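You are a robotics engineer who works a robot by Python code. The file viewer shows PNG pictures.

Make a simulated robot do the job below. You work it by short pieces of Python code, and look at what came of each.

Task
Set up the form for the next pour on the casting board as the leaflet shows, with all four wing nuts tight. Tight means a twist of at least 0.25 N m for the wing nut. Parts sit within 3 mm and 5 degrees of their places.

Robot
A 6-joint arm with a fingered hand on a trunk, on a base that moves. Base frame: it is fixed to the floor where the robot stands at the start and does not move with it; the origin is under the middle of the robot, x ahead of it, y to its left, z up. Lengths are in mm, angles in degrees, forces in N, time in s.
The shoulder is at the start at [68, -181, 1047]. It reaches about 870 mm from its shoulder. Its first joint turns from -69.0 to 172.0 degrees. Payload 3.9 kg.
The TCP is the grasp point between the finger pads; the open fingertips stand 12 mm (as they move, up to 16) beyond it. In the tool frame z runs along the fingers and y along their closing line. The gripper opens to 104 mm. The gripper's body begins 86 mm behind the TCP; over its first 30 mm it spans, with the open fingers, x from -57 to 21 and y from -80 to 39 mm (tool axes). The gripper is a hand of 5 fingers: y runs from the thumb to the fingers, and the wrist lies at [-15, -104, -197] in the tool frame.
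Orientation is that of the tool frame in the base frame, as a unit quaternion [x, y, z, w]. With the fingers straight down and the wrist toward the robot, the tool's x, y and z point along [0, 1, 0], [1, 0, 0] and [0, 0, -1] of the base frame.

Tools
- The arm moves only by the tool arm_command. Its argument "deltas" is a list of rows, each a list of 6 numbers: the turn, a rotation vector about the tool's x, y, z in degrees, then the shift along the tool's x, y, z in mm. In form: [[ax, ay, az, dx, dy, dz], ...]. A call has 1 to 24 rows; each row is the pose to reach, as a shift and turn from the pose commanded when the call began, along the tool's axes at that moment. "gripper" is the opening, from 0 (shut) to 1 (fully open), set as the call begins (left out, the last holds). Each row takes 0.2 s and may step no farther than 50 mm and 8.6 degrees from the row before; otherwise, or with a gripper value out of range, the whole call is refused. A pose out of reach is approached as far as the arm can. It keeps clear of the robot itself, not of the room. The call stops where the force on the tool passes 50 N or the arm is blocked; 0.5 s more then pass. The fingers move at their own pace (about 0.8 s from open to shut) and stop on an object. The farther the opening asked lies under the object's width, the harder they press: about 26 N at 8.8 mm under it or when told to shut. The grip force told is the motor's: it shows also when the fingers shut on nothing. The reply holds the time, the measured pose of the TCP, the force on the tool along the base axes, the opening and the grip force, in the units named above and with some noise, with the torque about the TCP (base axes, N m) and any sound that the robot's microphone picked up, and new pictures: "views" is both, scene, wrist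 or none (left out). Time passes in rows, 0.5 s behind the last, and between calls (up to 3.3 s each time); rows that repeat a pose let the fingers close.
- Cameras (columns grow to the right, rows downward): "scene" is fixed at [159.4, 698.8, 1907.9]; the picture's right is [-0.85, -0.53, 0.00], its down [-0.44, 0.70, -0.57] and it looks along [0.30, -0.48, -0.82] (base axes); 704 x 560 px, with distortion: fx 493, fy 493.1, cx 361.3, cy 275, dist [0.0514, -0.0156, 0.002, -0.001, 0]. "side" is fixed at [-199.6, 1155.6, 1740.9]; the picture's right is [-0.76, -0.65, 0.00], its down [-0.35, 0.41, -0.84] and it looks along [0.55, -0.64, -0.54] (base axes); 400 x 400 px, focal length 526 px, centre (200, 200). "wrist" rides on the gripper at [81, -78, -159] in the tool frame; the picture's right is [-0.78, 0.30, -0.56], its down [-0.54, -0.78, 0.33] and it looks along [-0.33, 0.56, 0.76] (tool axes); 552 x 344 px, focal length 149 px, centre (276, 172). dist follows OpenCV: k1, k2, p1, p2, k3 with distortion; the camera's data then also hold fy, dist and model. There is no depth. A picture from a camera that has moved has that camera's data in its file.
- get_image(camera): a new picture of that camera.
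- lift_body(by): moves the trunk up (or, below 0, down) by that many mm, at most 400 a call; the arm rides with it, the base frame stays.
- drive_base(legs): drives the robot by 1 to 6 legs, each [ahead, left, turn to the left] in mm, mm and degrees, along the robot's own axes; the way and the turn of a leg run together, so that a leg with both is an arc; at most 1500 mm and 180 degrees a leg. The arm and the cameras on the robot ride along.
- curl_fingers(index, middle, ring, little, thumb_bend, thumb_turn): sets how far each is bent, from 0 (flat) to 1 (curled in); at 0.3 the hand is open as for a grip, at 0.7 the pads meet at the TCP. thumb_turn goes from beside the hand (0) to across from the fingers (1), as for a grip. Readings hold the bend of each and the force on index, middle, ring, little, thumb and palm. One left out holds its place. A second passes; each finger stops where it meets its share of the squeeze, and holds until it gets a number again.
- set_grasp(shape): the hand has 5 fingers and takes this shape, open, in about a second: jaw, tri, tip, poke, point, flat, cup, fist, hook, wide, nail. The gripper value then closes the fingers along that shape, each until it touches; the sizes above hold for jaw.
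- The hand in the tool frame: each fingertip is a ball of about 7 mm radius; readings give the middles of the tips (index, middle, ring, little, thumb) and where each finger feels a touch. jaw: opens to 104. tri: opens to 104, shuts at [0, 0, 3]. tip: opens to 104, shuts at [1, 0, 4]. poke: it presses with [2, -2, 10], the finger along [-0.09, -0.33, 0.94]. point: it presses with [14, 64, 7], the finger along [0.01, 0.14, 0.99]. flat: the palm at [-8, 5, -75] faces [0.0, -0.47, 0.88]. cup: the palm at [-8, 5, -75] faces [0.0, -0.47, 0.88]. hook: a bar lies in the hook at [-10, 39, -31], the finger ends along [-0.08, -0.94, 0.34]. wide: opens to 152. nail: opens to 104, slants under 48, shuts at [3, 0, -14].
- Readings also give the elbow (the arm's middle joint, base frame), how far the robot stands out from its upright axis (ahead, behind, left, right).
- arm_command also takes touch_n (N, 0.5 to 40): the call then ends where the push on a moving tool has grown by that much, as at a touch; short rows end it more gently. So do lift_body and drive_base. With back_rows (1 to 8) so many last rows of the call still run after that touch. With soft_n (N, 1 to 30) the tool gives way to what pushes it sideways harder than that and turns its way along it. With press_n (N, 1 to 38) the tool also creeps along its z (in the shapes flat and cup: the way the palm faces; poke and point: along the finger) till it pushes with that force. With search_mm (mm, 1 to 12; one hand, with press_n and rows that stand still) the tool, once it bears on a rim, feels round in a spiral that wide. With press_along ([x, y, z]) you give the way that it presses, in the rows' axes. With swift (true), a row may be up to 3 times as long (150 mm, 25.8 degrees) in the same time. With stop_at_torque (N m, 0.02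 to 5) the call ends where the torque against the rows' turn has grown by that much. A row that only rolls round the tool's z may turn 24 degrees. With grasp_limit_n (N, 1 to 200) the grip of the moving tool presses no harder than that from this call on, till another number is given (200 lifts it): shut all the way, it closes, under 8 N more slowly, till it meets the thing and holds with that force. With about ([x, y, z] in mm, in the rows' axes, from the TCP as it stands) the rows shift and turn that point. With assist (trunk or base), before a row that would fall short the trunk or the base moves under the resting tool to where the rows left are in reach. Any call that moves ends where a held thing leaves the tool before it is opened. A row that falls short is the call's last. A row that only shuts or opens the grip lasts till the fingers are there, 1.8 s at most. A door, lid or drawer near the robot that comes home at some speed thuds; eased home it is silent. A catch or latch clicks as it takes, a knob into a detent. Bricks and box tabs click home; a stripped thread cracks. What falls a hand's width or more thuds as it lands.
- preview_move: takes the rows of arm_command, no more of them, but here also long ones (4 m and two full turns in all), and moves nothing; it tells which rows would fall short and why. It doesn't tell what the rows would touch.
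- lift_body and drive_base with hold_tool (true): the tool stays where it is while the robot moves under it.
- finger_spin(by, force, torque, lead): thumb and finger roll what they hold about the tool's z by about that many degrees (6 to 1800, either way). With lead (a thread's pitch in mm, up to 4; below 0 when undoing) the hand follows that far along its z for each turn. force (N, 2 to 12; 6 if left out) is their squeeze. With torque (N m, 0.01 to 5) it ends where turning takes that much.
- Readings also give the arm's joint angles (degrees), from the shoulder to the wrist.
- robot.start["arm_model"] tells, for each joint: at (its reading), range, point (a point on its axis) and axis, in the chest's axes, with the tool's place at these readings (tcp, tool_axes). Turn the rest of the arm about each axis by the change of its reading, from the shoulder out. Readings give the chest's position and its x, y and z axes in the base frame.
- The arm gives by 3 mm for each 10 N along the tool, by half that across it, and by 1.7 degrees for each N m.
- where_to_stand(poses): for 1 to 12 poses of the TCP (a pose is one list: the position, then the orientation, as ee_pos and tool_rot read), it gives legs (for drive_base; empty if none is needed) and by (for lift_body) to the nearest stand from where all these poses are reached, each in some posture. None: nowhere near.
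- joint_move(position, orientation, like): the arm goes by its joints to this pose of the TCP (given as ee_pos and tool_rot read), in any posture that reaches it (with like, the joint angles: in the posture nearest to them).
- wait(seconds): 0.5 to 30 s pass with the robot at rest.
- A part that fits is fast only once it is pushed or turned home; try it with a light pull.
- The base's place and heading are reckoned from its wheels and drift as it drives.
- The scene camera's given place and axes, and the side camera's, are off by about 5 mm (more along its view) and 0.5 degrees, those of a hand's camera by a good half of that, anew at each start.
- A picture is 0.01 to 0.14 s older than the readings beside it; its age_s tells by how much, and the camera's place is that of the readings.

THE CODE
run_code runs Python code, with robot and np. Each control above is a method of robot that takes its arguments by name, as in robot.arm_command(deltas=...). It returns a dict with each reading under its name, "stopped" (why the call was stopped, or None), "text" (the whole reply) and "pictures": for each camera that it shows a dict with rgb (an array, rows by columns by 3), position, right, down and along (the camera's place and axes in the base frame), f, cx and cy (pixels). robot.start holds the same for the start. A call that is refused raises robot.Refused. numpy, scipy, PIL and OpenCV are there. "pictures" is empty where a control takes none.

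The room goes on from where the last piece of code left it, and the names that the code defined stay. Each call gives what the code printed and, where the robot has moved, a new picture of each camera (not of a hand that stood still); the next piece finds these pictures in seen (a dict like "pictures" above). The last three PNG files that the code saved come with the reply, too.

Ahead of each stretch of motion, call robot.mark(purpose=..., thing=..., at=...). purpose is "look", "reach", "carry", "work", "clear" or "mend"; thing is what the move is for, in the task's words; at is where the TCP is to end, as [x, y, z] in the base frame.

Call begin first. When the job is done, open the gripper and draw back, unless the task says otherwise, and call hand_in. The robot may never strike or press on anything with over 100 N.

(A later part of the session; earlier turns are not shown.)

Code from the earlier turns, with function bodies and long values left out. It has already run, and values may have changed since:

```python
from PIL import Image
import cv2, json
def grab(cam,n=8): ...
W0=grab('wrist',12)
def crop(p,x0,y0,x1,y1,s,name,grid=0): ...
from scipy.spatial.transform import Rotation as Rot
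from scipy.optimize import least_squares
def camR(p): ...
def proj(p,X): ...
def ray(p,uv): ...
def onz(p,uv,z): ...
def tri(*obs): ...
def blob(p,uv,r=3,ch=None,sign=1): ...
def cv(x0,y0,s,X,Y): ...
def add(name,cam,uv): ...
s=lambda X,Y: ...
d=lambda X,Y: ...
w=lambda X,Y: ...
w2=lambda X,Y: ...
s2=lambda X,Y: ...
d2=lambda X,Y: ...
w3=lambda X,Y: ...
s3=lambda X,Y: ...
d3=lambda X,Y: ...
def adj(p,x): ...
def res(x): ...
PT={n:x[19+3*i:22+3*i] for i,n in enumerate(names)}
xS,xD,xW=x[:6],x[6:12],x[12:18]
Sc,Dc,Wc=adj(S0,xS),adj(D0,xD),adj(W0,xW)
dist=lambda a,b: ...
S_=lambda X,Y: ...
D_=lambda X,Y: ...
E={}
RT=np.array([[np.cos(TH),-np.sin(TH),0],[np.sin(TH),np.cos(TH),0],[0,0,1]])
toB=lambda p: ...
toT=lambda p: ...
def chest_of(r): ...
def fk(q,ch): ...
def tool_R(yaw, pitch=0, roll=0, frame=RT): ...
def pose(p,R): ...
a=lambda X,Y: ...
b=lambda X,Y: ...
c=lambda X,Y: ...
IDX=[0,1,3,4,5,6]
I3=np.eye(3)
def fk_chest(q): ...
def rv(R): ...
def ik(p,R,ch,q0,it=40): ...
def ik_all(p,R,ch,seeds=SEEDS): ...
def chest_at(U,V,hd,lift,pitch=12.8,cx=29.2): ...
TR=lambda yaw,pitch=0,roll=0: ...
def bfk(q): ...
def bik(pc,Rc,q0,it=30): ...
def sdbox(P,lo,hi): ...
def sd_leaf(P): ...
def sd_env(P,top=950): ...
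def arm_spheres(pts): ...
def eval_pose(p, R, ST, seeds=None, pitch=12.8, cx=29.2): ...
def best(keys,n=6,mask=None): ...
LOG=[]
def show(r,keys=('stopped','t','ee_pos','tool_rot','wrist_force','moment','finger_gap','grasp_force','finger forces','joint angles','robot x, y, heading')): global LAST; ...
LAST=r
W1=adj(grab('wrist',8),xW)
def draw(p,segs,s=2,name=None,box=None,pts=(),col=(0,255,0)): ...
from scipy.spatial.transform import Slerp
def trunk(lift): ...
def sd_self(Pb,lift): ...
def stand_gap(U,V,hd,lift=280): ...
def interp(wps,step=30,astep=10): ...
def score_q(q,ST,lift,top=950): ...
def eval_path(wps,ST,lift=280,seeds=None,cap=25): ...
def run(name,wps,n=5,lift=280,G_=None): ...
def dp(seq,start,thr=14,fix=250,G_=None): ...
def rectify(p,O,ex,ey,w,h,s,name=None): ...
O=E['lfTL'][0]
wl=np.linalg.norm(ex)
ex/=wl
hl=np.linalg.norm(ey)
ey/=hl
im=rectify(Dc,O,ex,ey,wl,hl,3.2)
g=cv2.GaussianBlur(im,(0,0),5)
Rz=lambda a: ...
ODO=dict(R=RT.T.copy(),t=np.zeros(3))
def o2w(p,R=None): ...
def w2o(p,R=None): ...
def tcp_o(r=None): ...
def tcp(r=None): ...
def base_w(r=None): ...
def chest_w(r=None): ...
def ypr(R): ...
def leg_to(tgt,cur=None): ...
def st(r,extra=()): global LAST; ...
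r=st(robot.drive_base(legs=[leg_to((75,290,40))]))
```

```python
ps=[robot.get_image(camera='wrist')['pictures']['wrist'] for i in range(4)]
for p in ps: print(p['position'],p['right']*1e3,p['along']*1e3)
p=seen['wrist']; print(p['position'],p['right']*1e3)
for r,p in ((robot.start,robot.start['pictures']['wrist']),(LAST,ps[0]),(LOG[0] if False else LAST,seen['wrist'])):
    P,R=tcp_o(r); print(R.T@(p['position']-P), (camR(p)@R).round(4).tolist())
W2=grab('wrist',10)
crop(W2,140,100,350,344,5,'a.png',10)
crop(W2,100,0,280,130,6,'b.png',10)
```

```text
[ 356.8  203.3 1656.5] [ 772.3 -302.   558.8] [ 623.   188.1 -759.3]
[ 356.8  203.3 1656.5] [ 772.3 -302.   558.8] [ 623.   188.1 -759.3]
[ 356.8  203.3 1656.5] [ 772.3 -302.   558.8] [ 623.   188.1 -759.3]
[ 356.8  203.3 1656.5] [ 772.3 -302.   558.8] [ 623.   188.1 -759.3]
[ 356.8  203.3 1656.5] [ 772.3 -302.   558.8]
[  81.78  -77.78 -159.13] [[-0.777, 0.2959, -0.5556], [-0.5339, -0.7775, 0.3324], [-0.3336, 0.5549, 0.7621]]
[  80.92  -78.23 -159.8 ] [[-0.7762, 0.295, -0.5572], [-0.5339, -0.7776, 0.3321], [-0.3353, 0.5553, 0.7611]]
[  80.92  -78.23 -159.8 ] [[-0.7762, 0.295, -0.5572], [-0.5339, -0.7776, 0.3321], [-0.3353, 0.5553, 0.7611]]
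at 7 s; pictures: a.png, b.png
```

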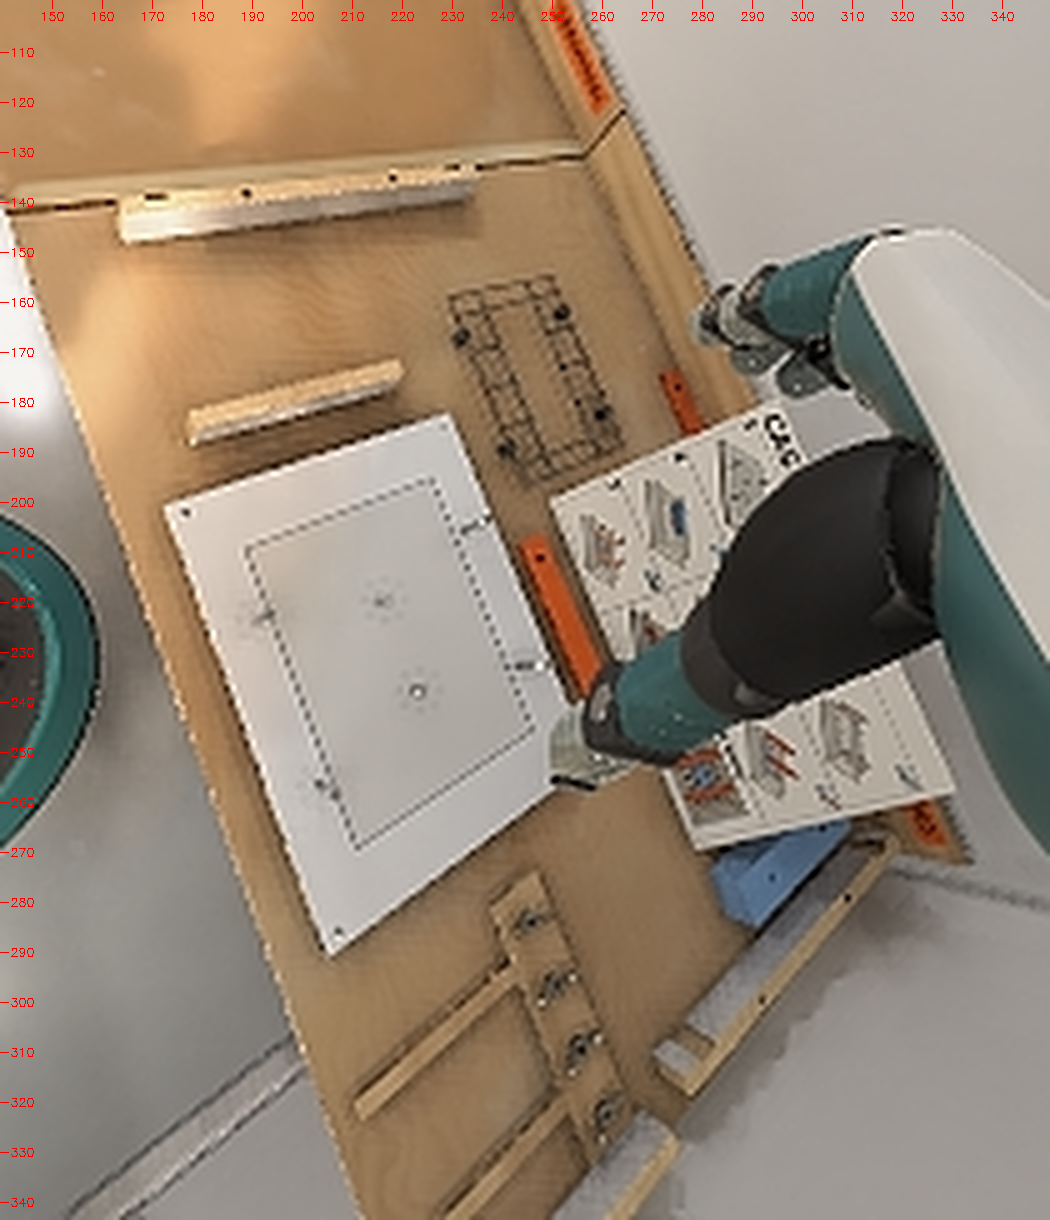

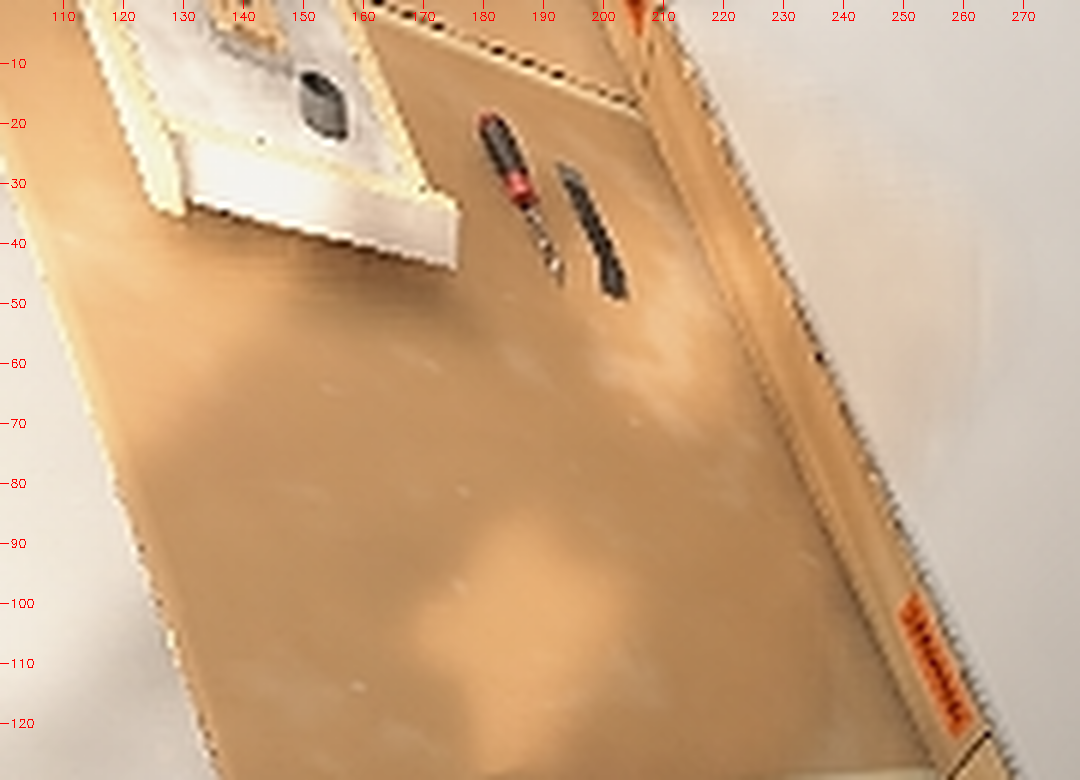

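```python
from scipy.ndimage import map_coordinates, gaussian_filter, gaussian_filter1d
def camT(p,R=None,t=None):
    R=RT.T if R is None else R; t=np.zeros(3) if t is None else t
    q=dict(p); q['position']=R@p['position']+t; q['right'],q['down'],q['along']=camR(p)@R.T; return q
ST0,DT0=camT(Sc),camT(Dc)
def fixed(cam,n=6):
    g=grab(cam,n); q=dict(ST0 if cam=='scene' else DT0); q['rgb'],q['f32']=g['rgb'],g['f32']; return q
BC=np.array([572.4,90.0,868.0])
def rect(c,a,b): 
    P=[np.array(c)+[sx*a,sy*b,0] for sx,sy in((1,1),(1,-1),(-1,-1),(-1,1))]; return [(P[i],P[(i+1)%4]) for i in range(4)]
def sample_edges(p,segs,kind,win=2.5,step=2.,thr=6,mask=None,trim=1.5):
    # returns rows (seg index, t, u, v, strength)
    im=p['f32'] if 'f32' in p else p['rgb'].astype(np.float32); H,W=im.shape[:2]; out=[]
    off=np.arange(-win-1.5,win+1.51,.25)
    for i,(A,B) in enumerate(segs):
        A=np.array(A,float);B=np.array(B,float); ts=np.linspace(0,1,400); P=A+ts[:,None]*(B-A)
        ok=((P-p['position'])@camR(p)[2])>25
        if ok.sum()<2: continue
        ts=ts[ok]; uv=proj(p,P[ok]); ins=(uv[:,0]>4)&(uv[:,0]<W-5)&(uv[:,1]>4)&(uv[:,1]<H-5)
        if ins.sum()<2: continue
        ts=ts[ins];uv=uv[ins]; L=np.r_[0,np.cumsum(np.linalg.norm(np.diff(uv,axis=0),axis=1))]
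        if L[-1]<2*trim+.5: continue
        tt=np.interp(np.arange(trim,L[-1]-trim,step),L,ts); P=A+tt[:,None]*(B-A); uv=proj(p,P); tg=proj(p,P+(B-A)*1e-3)-uv; tg/=np.linalg.norm(tg,axis=1)[:,None]; nm=np.c_[-tg[:,1],tg[:,0]]
        prof=0
        for sh in(-1,0,1):
            XY=uv[:,None]+off[None,:,None]*nm[:,None]+sh*tg[:,None]
            prof=prof+np.stack([map_coordinates(im[...,c],[XY[...,1],XY[...,0]],order=1,mode='nearest') for c in range(3)],-1)/3
        k=kind[i] if isinstance(kind,(list,tuple)) else kind
        if k=='line': g=gaussian_filter1d(prof.mean(-1),2.5,axis=1,order=2,mode='nearest')*16*2
        elif k=='blue': g=np.abs(gaussian_filter1d(prof[...,2],2,axis=1,order=1,mode='nearest'))*4
        elif k=='chroma': g=np.abs(gaussian_filter1d(prof[...,0]-prof[...,2],2,axis=1,order=1,mode='nearest'))*4
        else: g=np.linalg.norm(gaussian_filter1d(prof,2,axis=1,order=1,mode='nearest'),axis=-1)*4/1.5
        g=g[:,5:-5]; o=off[5:-5]
        for j in range(len(tt)):
            m=g[j].argmax()
            if m==0 or m==len(o)-1 or g[j,m]<thr: continue
            dn=g[j,m-1]-2*g[j,m]+g[j,m+1]; d_=o[m]+(.125*(g[j,m-1]-g[j,m+1])/dn if dn<0 else 0); q=uv[j]+d_*nm[j]
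            if mask is not None and mask[int(round(q[1])),int(round(q[0]))]: continue
            out.append((i,tt[j],q[0],q[1],g[j,m]))
    return np.array(out).reshape(-1,5)
def edge_res(p,segs,S_):
    if len(S_)==0: return np.zeros(0)
    A=np.array([s_[0] for s_ in segs],float)[S_[:,0].astype(int)]; B=np.array([s_[1] for s_ in segs],float)[S_[:,0].astype(int)]
    P=A+S_[:,1:2]*(B-A); uv=proj(p,P); tg=proj(p,P+(B-A)*1e-3)-uv; tg/=np.linalg.norm(tg,axis=1)[:,None]
    d_=S_[:,2:4]-uv; return -d_[:,0]*tg[:,1]+d_[:,1]*tg[:,0]
def fit(model,x0,prior=None,wins=(3,2,1.5,1.2),verbose=True,thr=6,extra=None):
    # model(x) -> list of dicts(cam,segs,kind,mask,pts=[(X,uv,sigma)],sig)
    x=np.array(x0,float); xin=x.copy()
    for wn in wins:
        M=model(x); SS=[sample_edges(m['cam'],m['segs'],m.get('kind','edge'),wn,thr=m.get('thr',thr),mask=m.get('mask')) if len(m.get('segs',[])) else np.zeros((0,5)) for m in M]
        def f(x):
            r=[]
            for m,S_ in zip(model(x),SS):
                if len(S_): r.append(edge_res(m['cam'],m['segs'],S_)/m.get('sig',.5))
                for X,uv,sg in m.get('pts',[]): r.append((proj(m['cam'],X)[0]-uv)/sg)
            if prior is not None: r.append((x-xin)/np.array(prior))
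            if extra is not None: r.append(np.atleast_1d(extra(x)))
            return np.concatenate(r)
        so=least_squares(f,x,loss='soft_l1' if wn>1.6 else 'cauchy',f_scale=1.,diff_step=None,x_scale=1.); x=so.x
    sd=np.sqrt(np.abs(np.diag(np.linalg.pinv(so.jac.T@so.jac))))
    if verbose:
        print('x',x.round(2),'sd',sd.round(2))
        for m,S_ in zip(model(x),SS):
            if len(S_):
                r=edge_res(m['cam'],m['segs'],S_); print('   edges',[(int(i),int((S_[:,0]==i).sum()),round(float(np.median(r[S_[:,0]==i])),2)) for i in np.unique(S_[:,0])])
            if m.get('pts'): print('   pts',[(proj(m['cam'],X)[0]-uv).round(2).tolist() for X,uv,sg in m['pts']])
    return x
SCR=[BC+[sx*122.7,sy*187.8,0] for sx in(1,-1) for sy in(1,-1)]
RODS={n:BC+[sx*99.5,sy*75,0] for n,sx,sy in(('FL',1,1),('FR',1,-1),('NL',-1,1),('NR',-1,-1))}
PINS=[BC+[0,45,0],BC+[0,-45,0]]
def moved(p,x,c=BC):  # camera moved rigidly: shift x[:3], turn x[3:6] (deg) about c
    R=Rot.from_rotvec(np.radians(x[3:6])).as_matrix(); return camT(p,R,np.array(x[:3])+c-R@c)
# board dimensions from the fixed cameras
def mdl(x):
    c=BC+[x[0],x[1],0]; Rr=Rz(x[2]); T=lambda ss:[(c+Rr@(a_-c),c+Rr@(b_-c)) for a_,b_ in ss]
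    return [dict(cam=cm,segs=T(rect(c,x[3],x[4])+rect(c,x[5],x[6])),kind=['line']*4+['blue']*4,thr=3) for cm in(ST0,DT0,camT(Wc))]
xb=fit(mdl,[0,0,0,89.5,139.4,130,195])
```

```text
x [ -0.2    0.16   0.08  89.36 139.07 135.35 199.98] sd [0.07 0.09 0.04 0.1  0.13 0.09 0.12]
   edges [(0, 48, -0.08), (1, 32, -0.01), (2, 48, 0.1), (3, 36, -0.04), (4, 69, 0.09), (5, 48, 0.12), (6, 72, -0.01), (7, 56, 0.03)]
   edges [(0, 33, -0.01), (1, 26, 0.06), (2, 32, 0.09), (3, 29, 0.12), (4, 48, -0.08), (5, 39, -0.1), (6, 48, -0.15), (7, 45, -0.06)]
   edges [(0, 52, -0.16), (1, 19, -0.03), (2, 76, 0.0), (3, 21, -0.41), (4, 56, 0.07), (5, 28, -0.1), (6, 85, -0.01)]
at 7 s; pictures: none, as the robot has not moved
```

```python
BC=np.array([572.2,90.1,868.0])
SCR=[BC+[sx*122.7,sy*187.8,0] for sx in(1,-1) for sy in(1,-1)]
RODS={n:BC+[sx*99.4,sy*75,0] for n,sx,sy in(('FL',1,1),('FR',1,-1),('NL',-1,1),('NR',-1,-1))}
PINS=[BC+[0,45,0],BC+[0,-45,0]]
BSEG=rect(BC,89.4,139.2)+rect(BC,135.2,200.); BKIND=['line']*4+['blue']*4
MC=np.r_[camR(W0)@xW[:3],xW[3:]]   # hand camera mount correction, in camera axes
def wcam(p,mc=None,odo=None):
    mc=MC if mc is None else mc; odo=ODO if odo is None else odo
    q=adj(p,np.r_[camR(p).T@mc[:3],mc[3:]]); return camT(q,odo['R'],odo['t'])
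def odo_from(x,base=None):
    base=ODO if base is None else base; R=Rz(x[2]); return dict(R=R@base['R'],t=R@(base['t']-BC)+BC+[x[0],x[1],x[3] if len(x)>3 else 0])
HM=np.zeros((344,552),np.uint8)
cv2.fillPoly(HM,[np.array([(276,160),(292,150),(314,142),(335,142),(420,205),(552,225),(552,344),(372,344),(358,285),(335,255),(322,232),(275,256),(256,262),(246,256),(247,240),(280,212),(300,192),(298,182),(280,174)],np.int32)],1)
def bm(W,x,segs=None,kind=None,mask=HM,**k): return dict(cam=wcam(W,odo=odo_from(x)),segs=BSEG if segs is None else segs,kind=BKIND if kind is None else kind,mask=mask,**k)
x=fit(lambda x:[bm(W2,x)],[0,0,0,0],wins=(5,3,2,1.2),prior=[20,20,2,3])
c=wcam(W2,odo=odo_from(x)); draw(c,BSEG,5,'a.png',(140,100,350,344),pts=[toT(PT[n]) for n in('wLhF','wLhN','wRhF','wRhN','b1L','b2L','blN','n1','n2','n3','n4')])
VIEWS=[dict(W=W0,st=0),dict(W=W1,st=0),dict(W=W2,st=1)]
ODO=odo_from(x[:3]); print(base_w())
```

```text
x [-1.17 -2.42 -0.86  0.39] sd [0.24 0.27 0.1  0.85]
   edges [(0, 26, -0.0), (1, 20, 0.08), (2, 31, 0.06), (3, 19, 0.12), (4, 29, -0.02), (5, 27, -0.0), (6, 47, -0.07), (7, 29, -0.01)]
[ 71.4  289.23  40.19]
at 7 s; pictures: a.png
```

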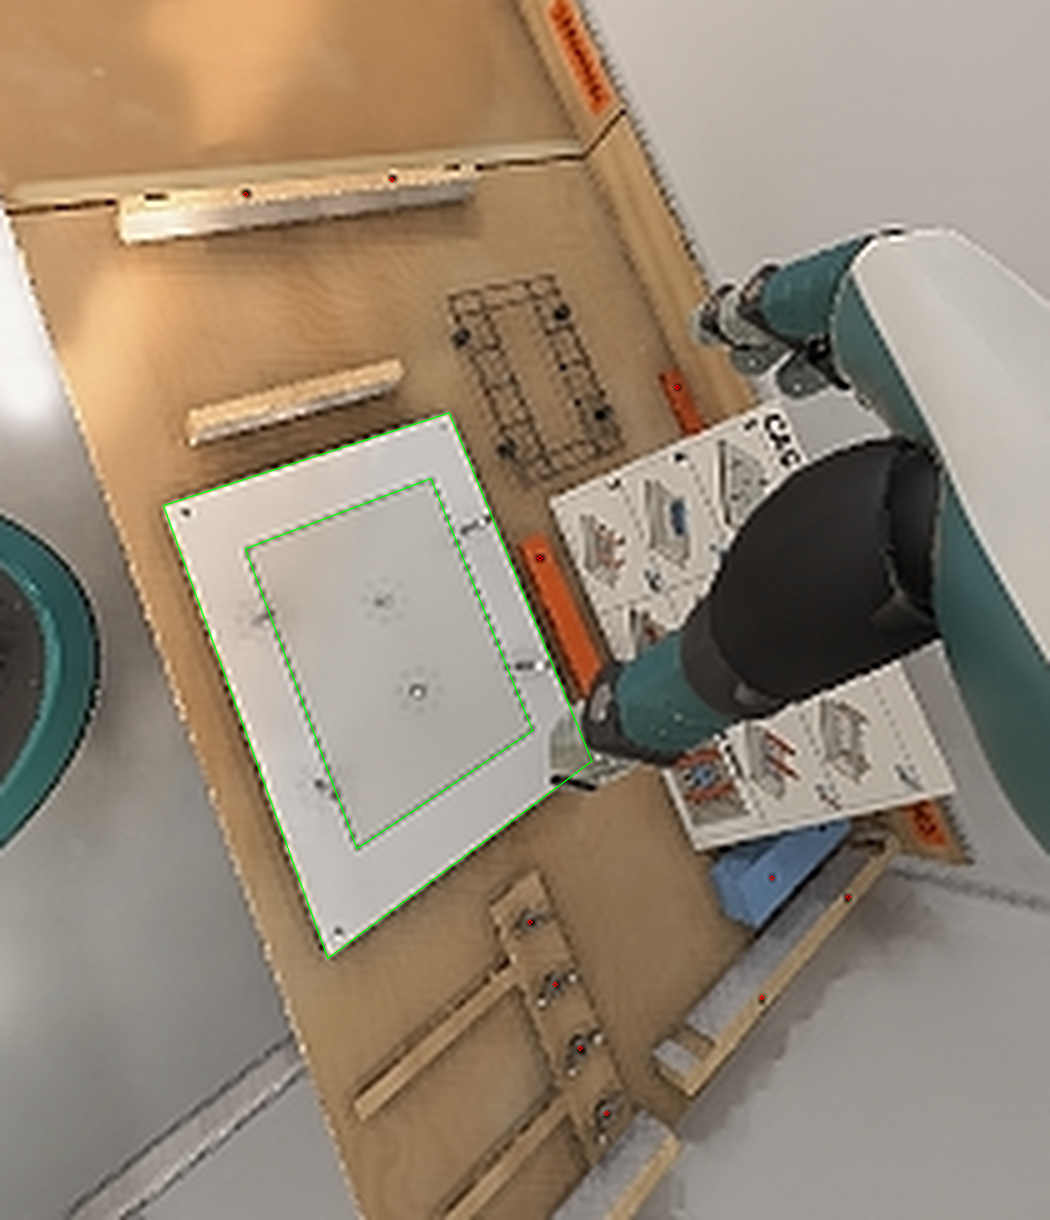

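```python
def check(wps,q0=None,r=None,verbose=True,ch=None,b=None):
    r=r or LAST; ch=chest_w(r) if ch is None else ch; q=np.array(r['joint angles'] if q0 is None else q0,float); b=base_w(r) if b is None else b; lift=280 if ch[0][2]>1320 else ch[0][2]-1055
    worst=np.full(4,99.); qs=[]
    for p,R in interp(wps,25,6):
        q2,e=ik(p,R,ch,q); s_=score_q(q2[None],np.array([b]),lift)[0]; worst=np.minimum(worst,s_)
        if e>1: print('  UNREACHED',p,e,q2.round(0))
        q=q2; qs.append(q)
    if verbose: print('  check: joint margin %.0f, self %.0f mm, room %.0f mm, |q6| %.0f'%(worst[0],2*worst[1],2*worst[2],worst[3]+8),'end q',q[IDX].round(0))
    return np.array(qs)
WLc=np.array([658.5,557.8,878.5])
qs=check([(WLc+[0,0,95],TR(90)),(WLc,TR(90))],q0=[48,1,0,63,29,-86,-46])
p_,R_=w2o(WLc+[0,0,95],TR(90))
robot.mark(purpose='reach',thing='left side wall of the form',at=w2o(WLc).tolist())
r=st(robot.joint_move(position=p_.tolist(),orientation=Rot.from_matrix(R_).as_quat().tolist(),like=qs[0].tolist()),extra=('elbow','chest position'))
```

```text
check: joint margin 25, self 74 mm, room 76 mm, |q6| 70 end q [ 44.   2.  48.  32. -70. -56.]
stop: None | t 14.0 | tcp [658.4 558.6 973.9] ypr [90.14 -0.24 -0.1 ] | F [-0.3, 1.2, -0.4] M [0.02, 0.0, -0.03] | gap 103.7 grip 0.1 [0.1, 0.0, 0.0, 0.0, 0.0, 0.0] | q [43.4, 2.2, 0.0, 67.4, 29.6, -85.8, -47.0] | base [ 71.4 289.2  40.2]
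    elbow : [354.7, 354.6, 1118.7]
    chest position : [20.9, 267.9, 1339.7]
at 14 s; pictures: scene, wrist, side
```

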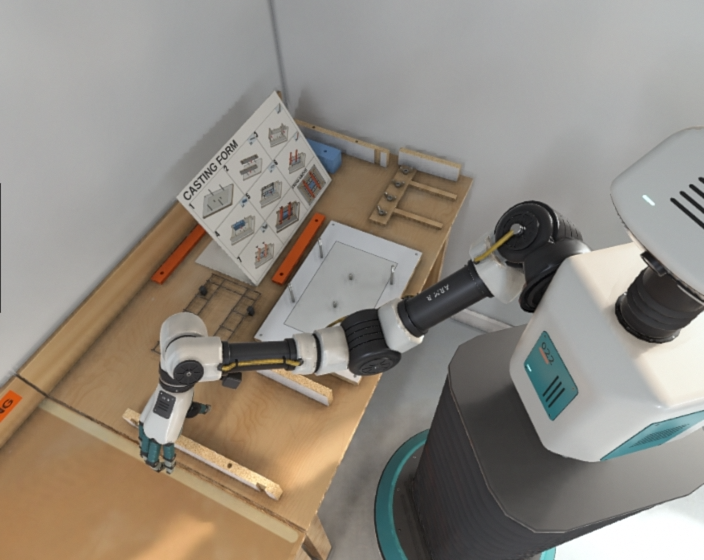

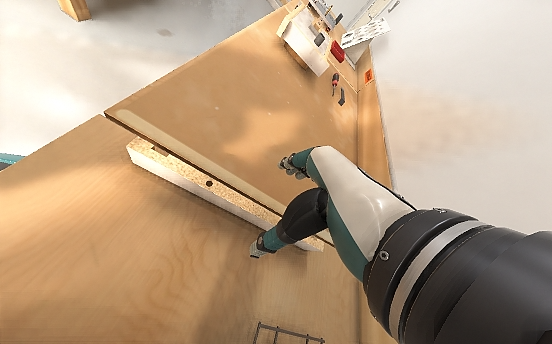

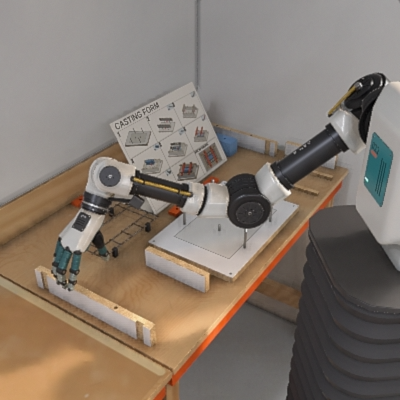

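```python
W3=grab('wrist',10); VIEWS.append(dict(W=W3,st=1))
def boxsegs(c,R,L,T,H):
    # c: centre of the top face; local x along the length, y across, z up
    P=lambda a_,b_,z: np.array(c)+R@np.array([a_*L/2,b_*T/2,-z*H])
    return dict(tp=(P(-1,1,0),P(1,1,0)),tm=(P(-1,-1,0),P(1,-1,0)),bp=(P(-1,1,1),P(1,1,1)),bm=(P(-1,-1,1),P(1,-1,1)),
       te1=(P(1,-1,0),P(1,1,0)),te0=(P(-1,-1,0),P(-1,1,0)),be1=(P(1,-1,1),P(1,1,1)),be0=(P(-1,-1,1),P(-1,1,1)),
       v1p=(P(1,1,0),P(1,1,1)),v1m=(P(1,-1,0),P(1,-1,1)),v0p=(P(-1,1,0),P(-1,1,1)),v0m=(P(-1,-1,0),P(-1,-1,1)))
bs=boxsegs([658.5,557.8,903.5],I3,360,18,53.5)
c3=wcam(W3)
draw(c3,list(bs.values()),6,'a.png',(115,120,335,270),pts=[[583.5,557.8,903.5],[733.5,557.8,903.5]])
crop(c3,115,120,335,270,6,'b.png',10)
A_=draw(ST0,list(bs.values()),6,None,(115,400,295,510)); B_=draw(DT0,list(bs.values()),6,None,(0,255,180,355))
Image.fromarray(np.vstack([A_,B_])).save('c.png')
```

```text
at 14 s; pictures: a.png, b.png, c.png
```

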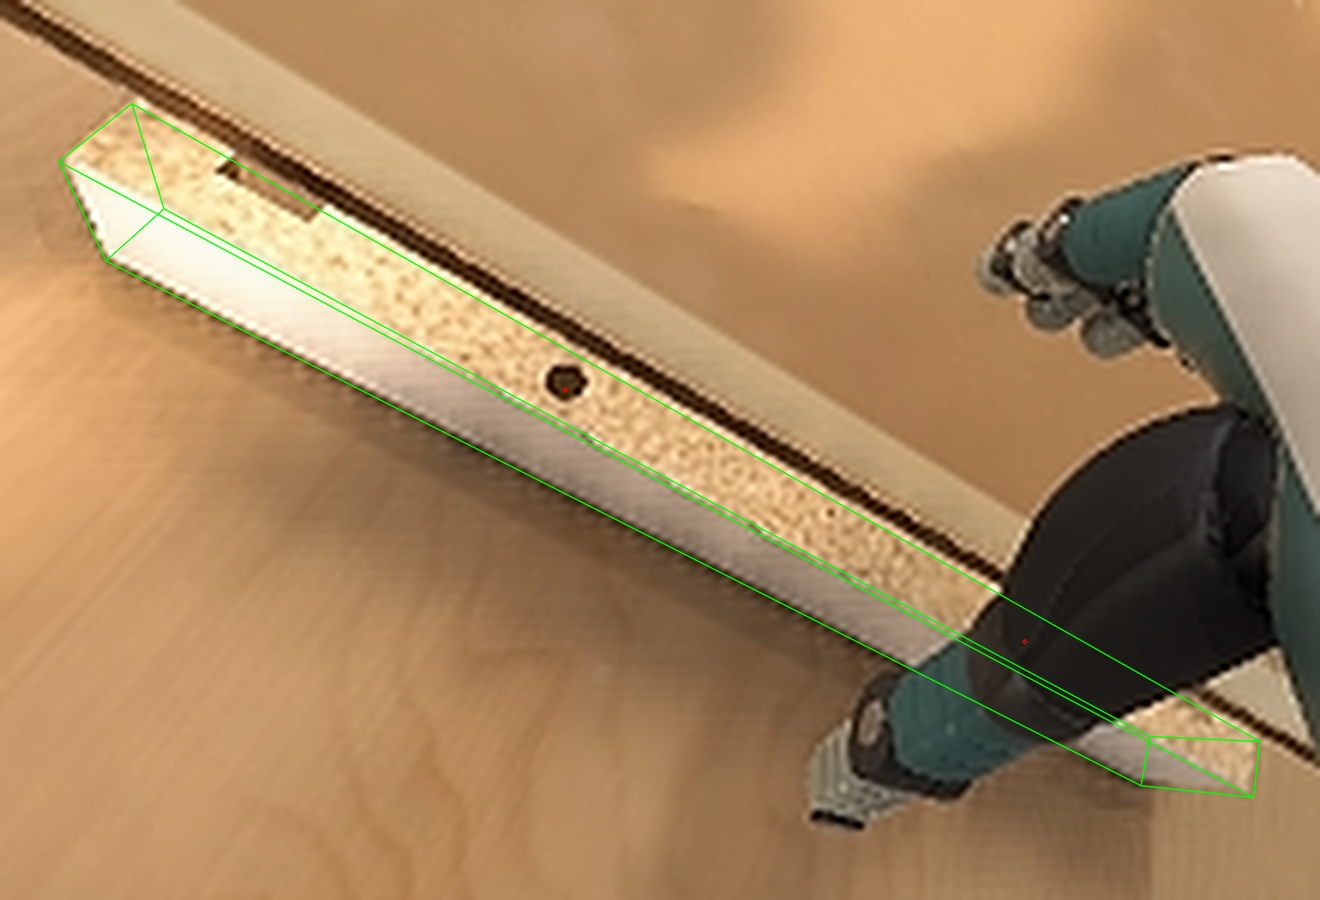

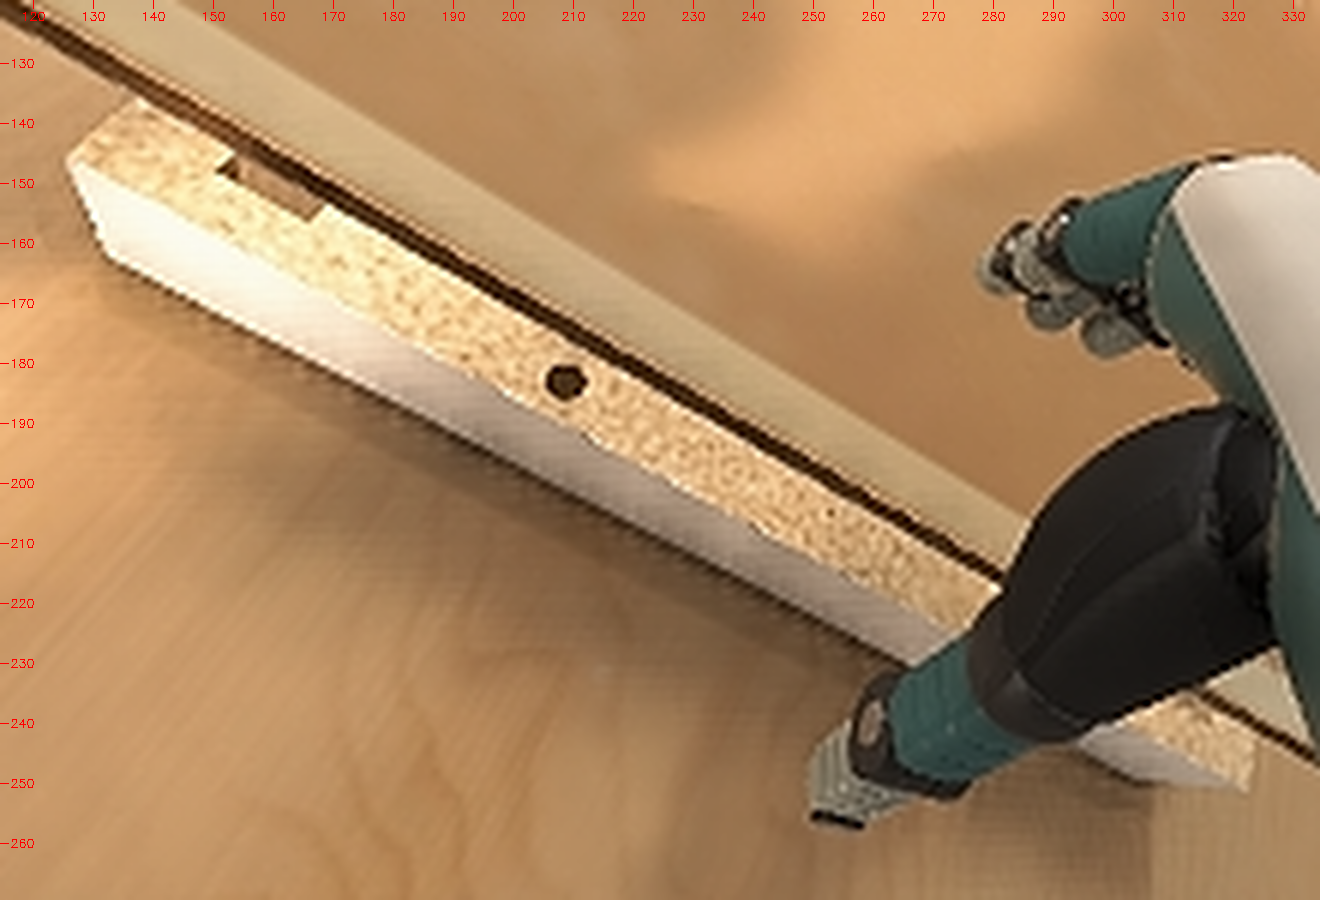

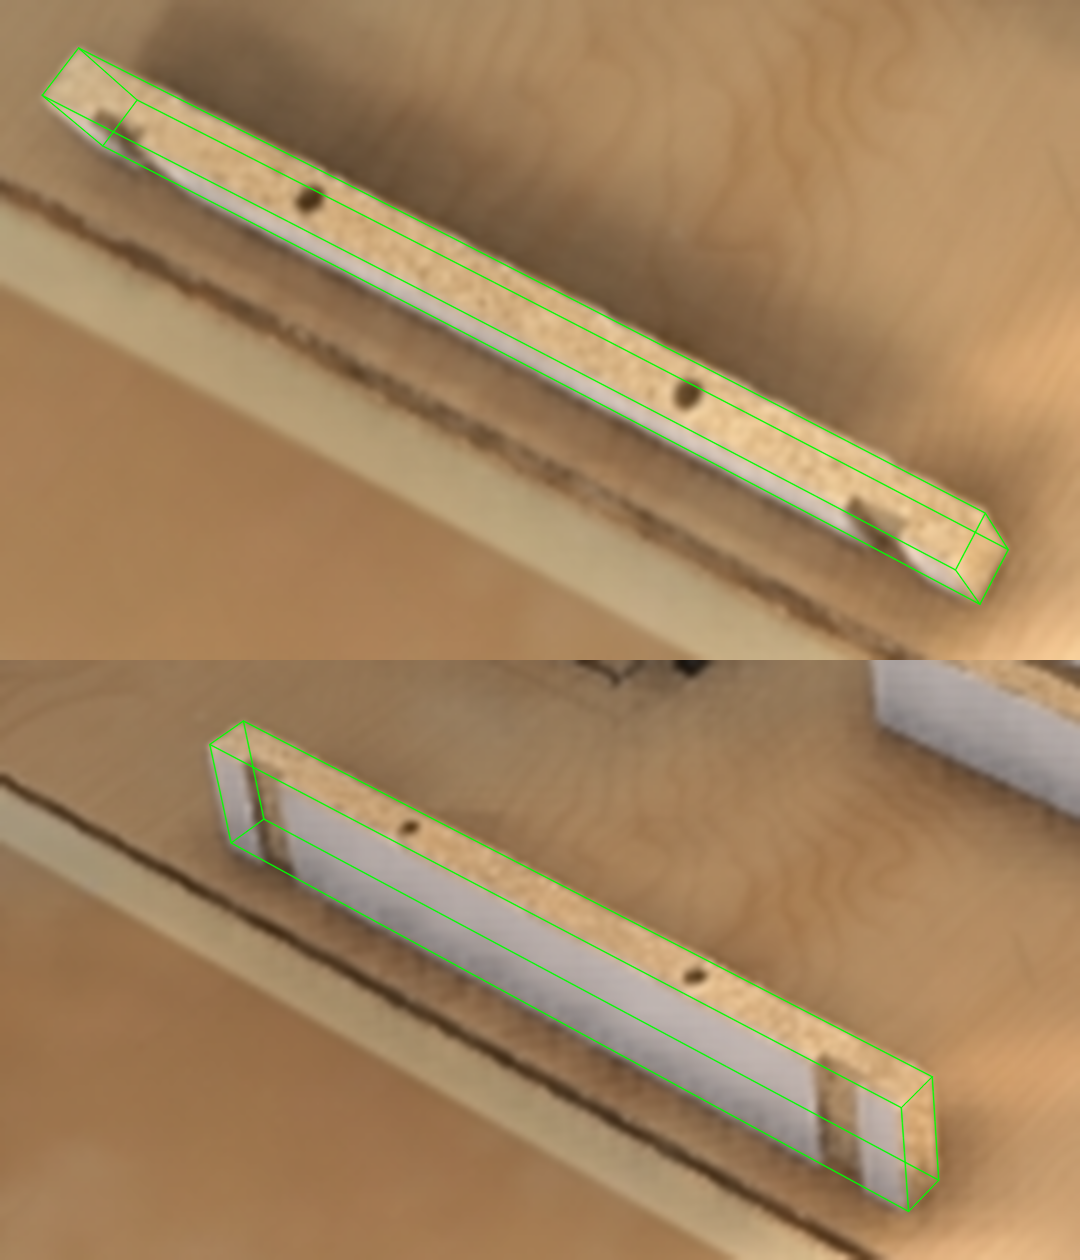

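```python
def hole(p,X,rmm=5.,ch=0):
    uv=proj(p,X)[0]; dist_=(np.array(X)-p['position'])@camR(p)[2]; r=int(np.ceil(rmm*p['f']/dist_*1.35+1.2))
    im=p['f32'][...,ch]; u,v=uv
    for it in range(5):
        iu,iv=int(round(u)),int(round(v)); w_=im[iv-r:iv+r+1,iu-r:iu+r+1]; yy,xx=np.mgrid[iv-r:iv+r+1,iu-r:iu+r+1]
        ins=np.hypot(xx-u,yy-v)<=r; bg=np.percentile(w_[ins],70); lo=w_[ins].min()
        d_=np.clip((bg-w_)/(bg-lo)-.3,0,.45)*ins; u,v=(d_*xx).sum()/d_.sum(),(d_*yy).sum()/d_.sum()
    return np.array([u,v])
hS=[hole(ST0,[u,557.8,903.5]) for u in(583.5,733.5)]; hD=[hole(DT0,[u,557.8,903.5]) for u in(583.5,733.5)]; hW=hole(c3,[583.5,559,903.5])
def mdl(x):
    R=Rz(x[2]); c=np.array([658.5+x[0],557.8+x[1],850+x[5]+x[9]]); b_=boxsegs(c,R,x[3],x[4],x[5]); H=[c+R@[s_*75,0,0] for s_ in(-1,1)]
    return [dict(cam=ST0,segs=[b_[k] for k in('tm','te1','be0','bp')],pts=[(H[i],hS[i],.15) for i in(0,1)]),
            dict(cam=DT0,segs=[b_[k] for k in('tm','tp','bp','v1p','v0p')],pts=[(H[i],hD[i],.15) for i in(0,1)]),
            dict(cam=moved(c3,[x[6],x[7],x[8],0,0,0]),segs=[b_[k] for k in('tp','tm','bm','te0','v0m','te1','v1m')],kind=['edge','chroma','blue','edge','blue','edge','blue'],pts=[(H[0],hW,.15)],mask=HM)]
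xw=fit(mdl,[0,0,0,360,18,53,0,0,0,0],prior=[5,5,2,5,2,3,3,3,3,1.5],wins=(2.5,1.5,1.2))
def smooth_path(wps,blend=40):
    # corners rounded; returns dense list of (p,R)
    P=[np.array(w_[0],float) for w_ in wps]; Rs=Rot.from_matrix([w_[1] for w_ in wps]); n=len(P)
    L=[max(np.linalg.norm(P[i+1]-P[i]),np.degrees((Rs[i+1]*Rs[i].inv()).magnitude())*5,1e-3) for i in range(n-1)]; cum=np.r_[0,np.cumsum(L)]; sl=Slerp(cum,Rs)
    at=lambda s_: np.stack([np.interp(s_,cum,np.array(P)[:,k]) for k in range(3)],-1)
    ss=np.linspace(0,cum[-1],max(50,int(cum[-1]))); out=at(ss); Rq=sl(ss); Rm=Rq.as_matrix()
    for i in range(1,n-1):
        b_=min(blend,L[i-1]*(.5 if i>1 else .7),L[i]*(.5 if i<n-2 else .7)); m=np.where(np.abs(ss-cum[i])<b_)[0]
        if len(m)==0: continue
        t=((ss[m]-cum[i]+b_)/(2*b_))[:,None]; A,B=at(cum[i]-b_),at(cum[i]+b_)
        out[m]=(1-t)**2*A+2*t*(1-t)*P[i]+t**2*B
        ra,rb=[(sl(cum[i]+k*b_)*Rs[i].inv()).as_rotvec() for k in(-1,1)]
        Rm[m]=(Rot.from_rotvec((1-t)**2*ra+t**2*rb)*Rs[i]).as_matrix()
    return out,Rm
def make_rows(wps,v=36,w=7,blend=40,nmin=2,ease=True,start=None):
    p0,R0=tcp() if start is None else start
    P,Rm=smooth_path([(p0,R0)]+list(wps),blend); Rr=Rot.from_matrix(Rm)
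    dl=np.maximum(np.linalg.norm(np.diff(P,axis=0),axis=1)/v,np.degrees((Rr[1:]*Rr[:-1].inv()).magnitude())/w); T=np.r_[0,np.cumsum(dl+1e-9)]
    n=max(nmin,int(np.ceil(T[-1]+(1.5 if ease else 0))))
    wt=np.ones(n)
    if ease and n>=3:
        wt[0]=.55; wt[-1]=.3
        if n>=5: wt[-2]=.7
    tt=np.cumsum(wt)/wt.sum()*T[-1]; rows=[]; poses=[]
    for t in tt:
        p=np.array([np.interp(t,T,P[:,k]) for k in range(3)]); R=Slerp(T,Rr)(min(t,T[-1])).as_matrix(); poses.append((p,R))
        rows.append(np.r_[np.degrees(rv(R0.T@R)),R0.T@(p-p0)].round(3).tolist())
    return rows,poses
def go(wps,v=36,w=7,blend=40,hold=0,nmin=2,ease=True,dry=False,start=None,**kw):
    rows,poses=make_rows(wps,v,w,blend,nmin,ease,start); rows+=[rows[-1]]*hold
    assert len(rows)<=24,len(rows)
    check([tcp()]+poses)
    pv=robot.preview_move(deltas=rows)['text'].split('\n')[0]
    if dry or 'fall short' in pv and 'would fall short' in pv:
        print('  preview:',pv,len(rows),'rows'); 
        if not dry: raise RuntimeError('preview')
        return
    return st(robot.arm_command(deltas=rows,**kw))
go([(WLc+[0,1,0],TR(90))],v=25,dry=True)
```

```text
x [  0.36   0.01   0.06 359.    18.77  54.83   1.43  -2.21   0.56  -1.13] sd [0.24 0.09 0.03 0.6  0.11 0.33 0.3  0.23 0.64 0.32]
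   edges [(0, 84, 0.08), (1, 4, 0.02), (2, 4, 0.19), (3, 76, -0.09)]
   pts [[-0.02, -0.05], [-0.11, -0.1]]
   edges [(0, 63, -0.1), (1, 51, 0.11), (2, 57, 0.06), (3, 8, 0.28), (4, 8, -0.04)]
   pts [[-3.0, 2.86], [-0.79, 3.54]]
   edges [(0, 84, 0.02), (1, 90, -0.12), (2, 74, 0.07), (3, 7, 0.04), (4, 8, 0.11), (5, 4, -0.18), (6, 9, -0.07)]
   pts [[0.02, -0.29]]
  check: joint margin 25, self 73 mm, room 76 mm, |q6| 70 end q [ 44.   2.  49.  32. -70. -56.]
  preview: every row is in reach 6 rows
at 14 s; pictures: scene, wrist, side
```

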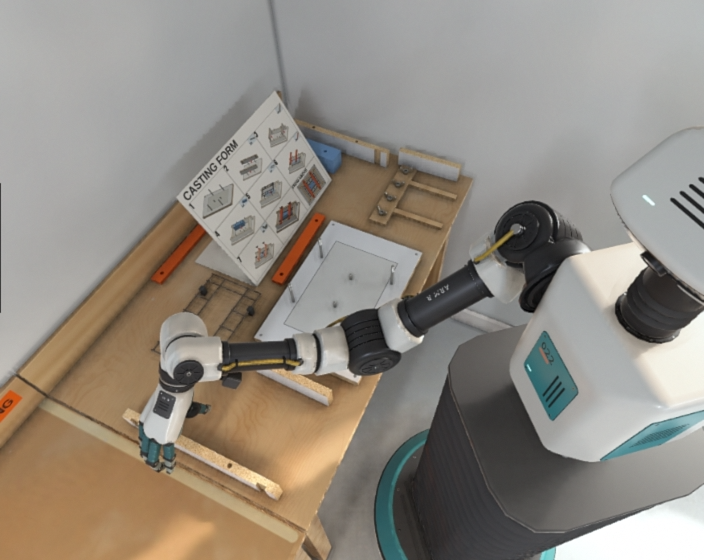

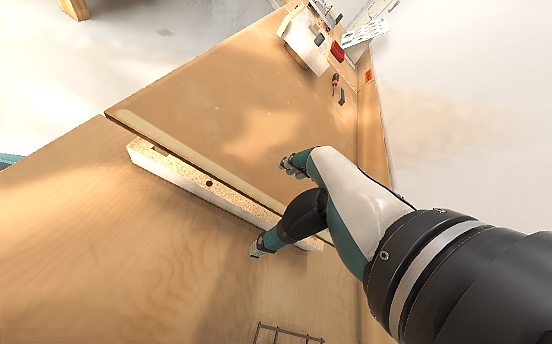

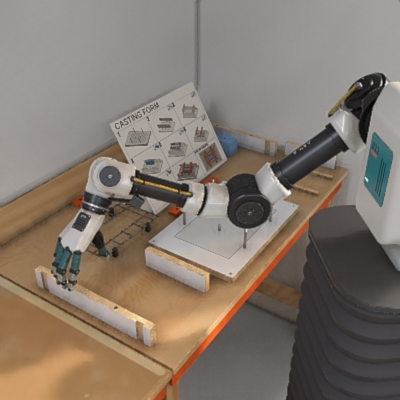

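```python
r=go([(WLc+[-.7,1.6,0],TR(90))],v=25,gripper=.42)
print(r['fingertips'])
W4=grab('wrist',8); VIEWS.append(dict(W=W4,st=1)); c4=wcam(W4)
bs=boxsegs([658.7,557.8,903.7],I3,360,18,54)
draw(c4,list(bs.values()),4,'a.png',(60,60,380,300),pts=[[583.7,557.8,903.7]])
crop(fixed('side',4),10,220,170,360,6,'b.png')
```

```text
check: joint margin 25, self 72 mm, room 76 mm, |q6| 70 end q [ 44.   2.  49.  32. -70. -56.]
stop: None | t 15.7 | tcp [657.  558.2 878.2] ypr [90.02  0.24  0.1 ] | F [0.2, -0.1, -0.4] M [0.05, 0.02, -0.01] | gap 41.9 grip 0.0 [0.0, 0.0, 0.0, 0.0, 0.0, 0.0] | q [43.3, 2.0, 0.0, 50.2, 31.3, -71.2, -55.6] | base [ 71.4 289.2  40.2]
    joints allow a turn about the tool's z of : [120.0, -10.0]
[[5.1, 27.5, 3.4], [-11.4, 29.1, 3.6], [-27.4, 29.1, 0.4], [-42.9, 30.9, -12.1], [0.2, -28.7, 2.8]]
at 16 s; pictures: scene, wrist, side, a.png, b.png
```

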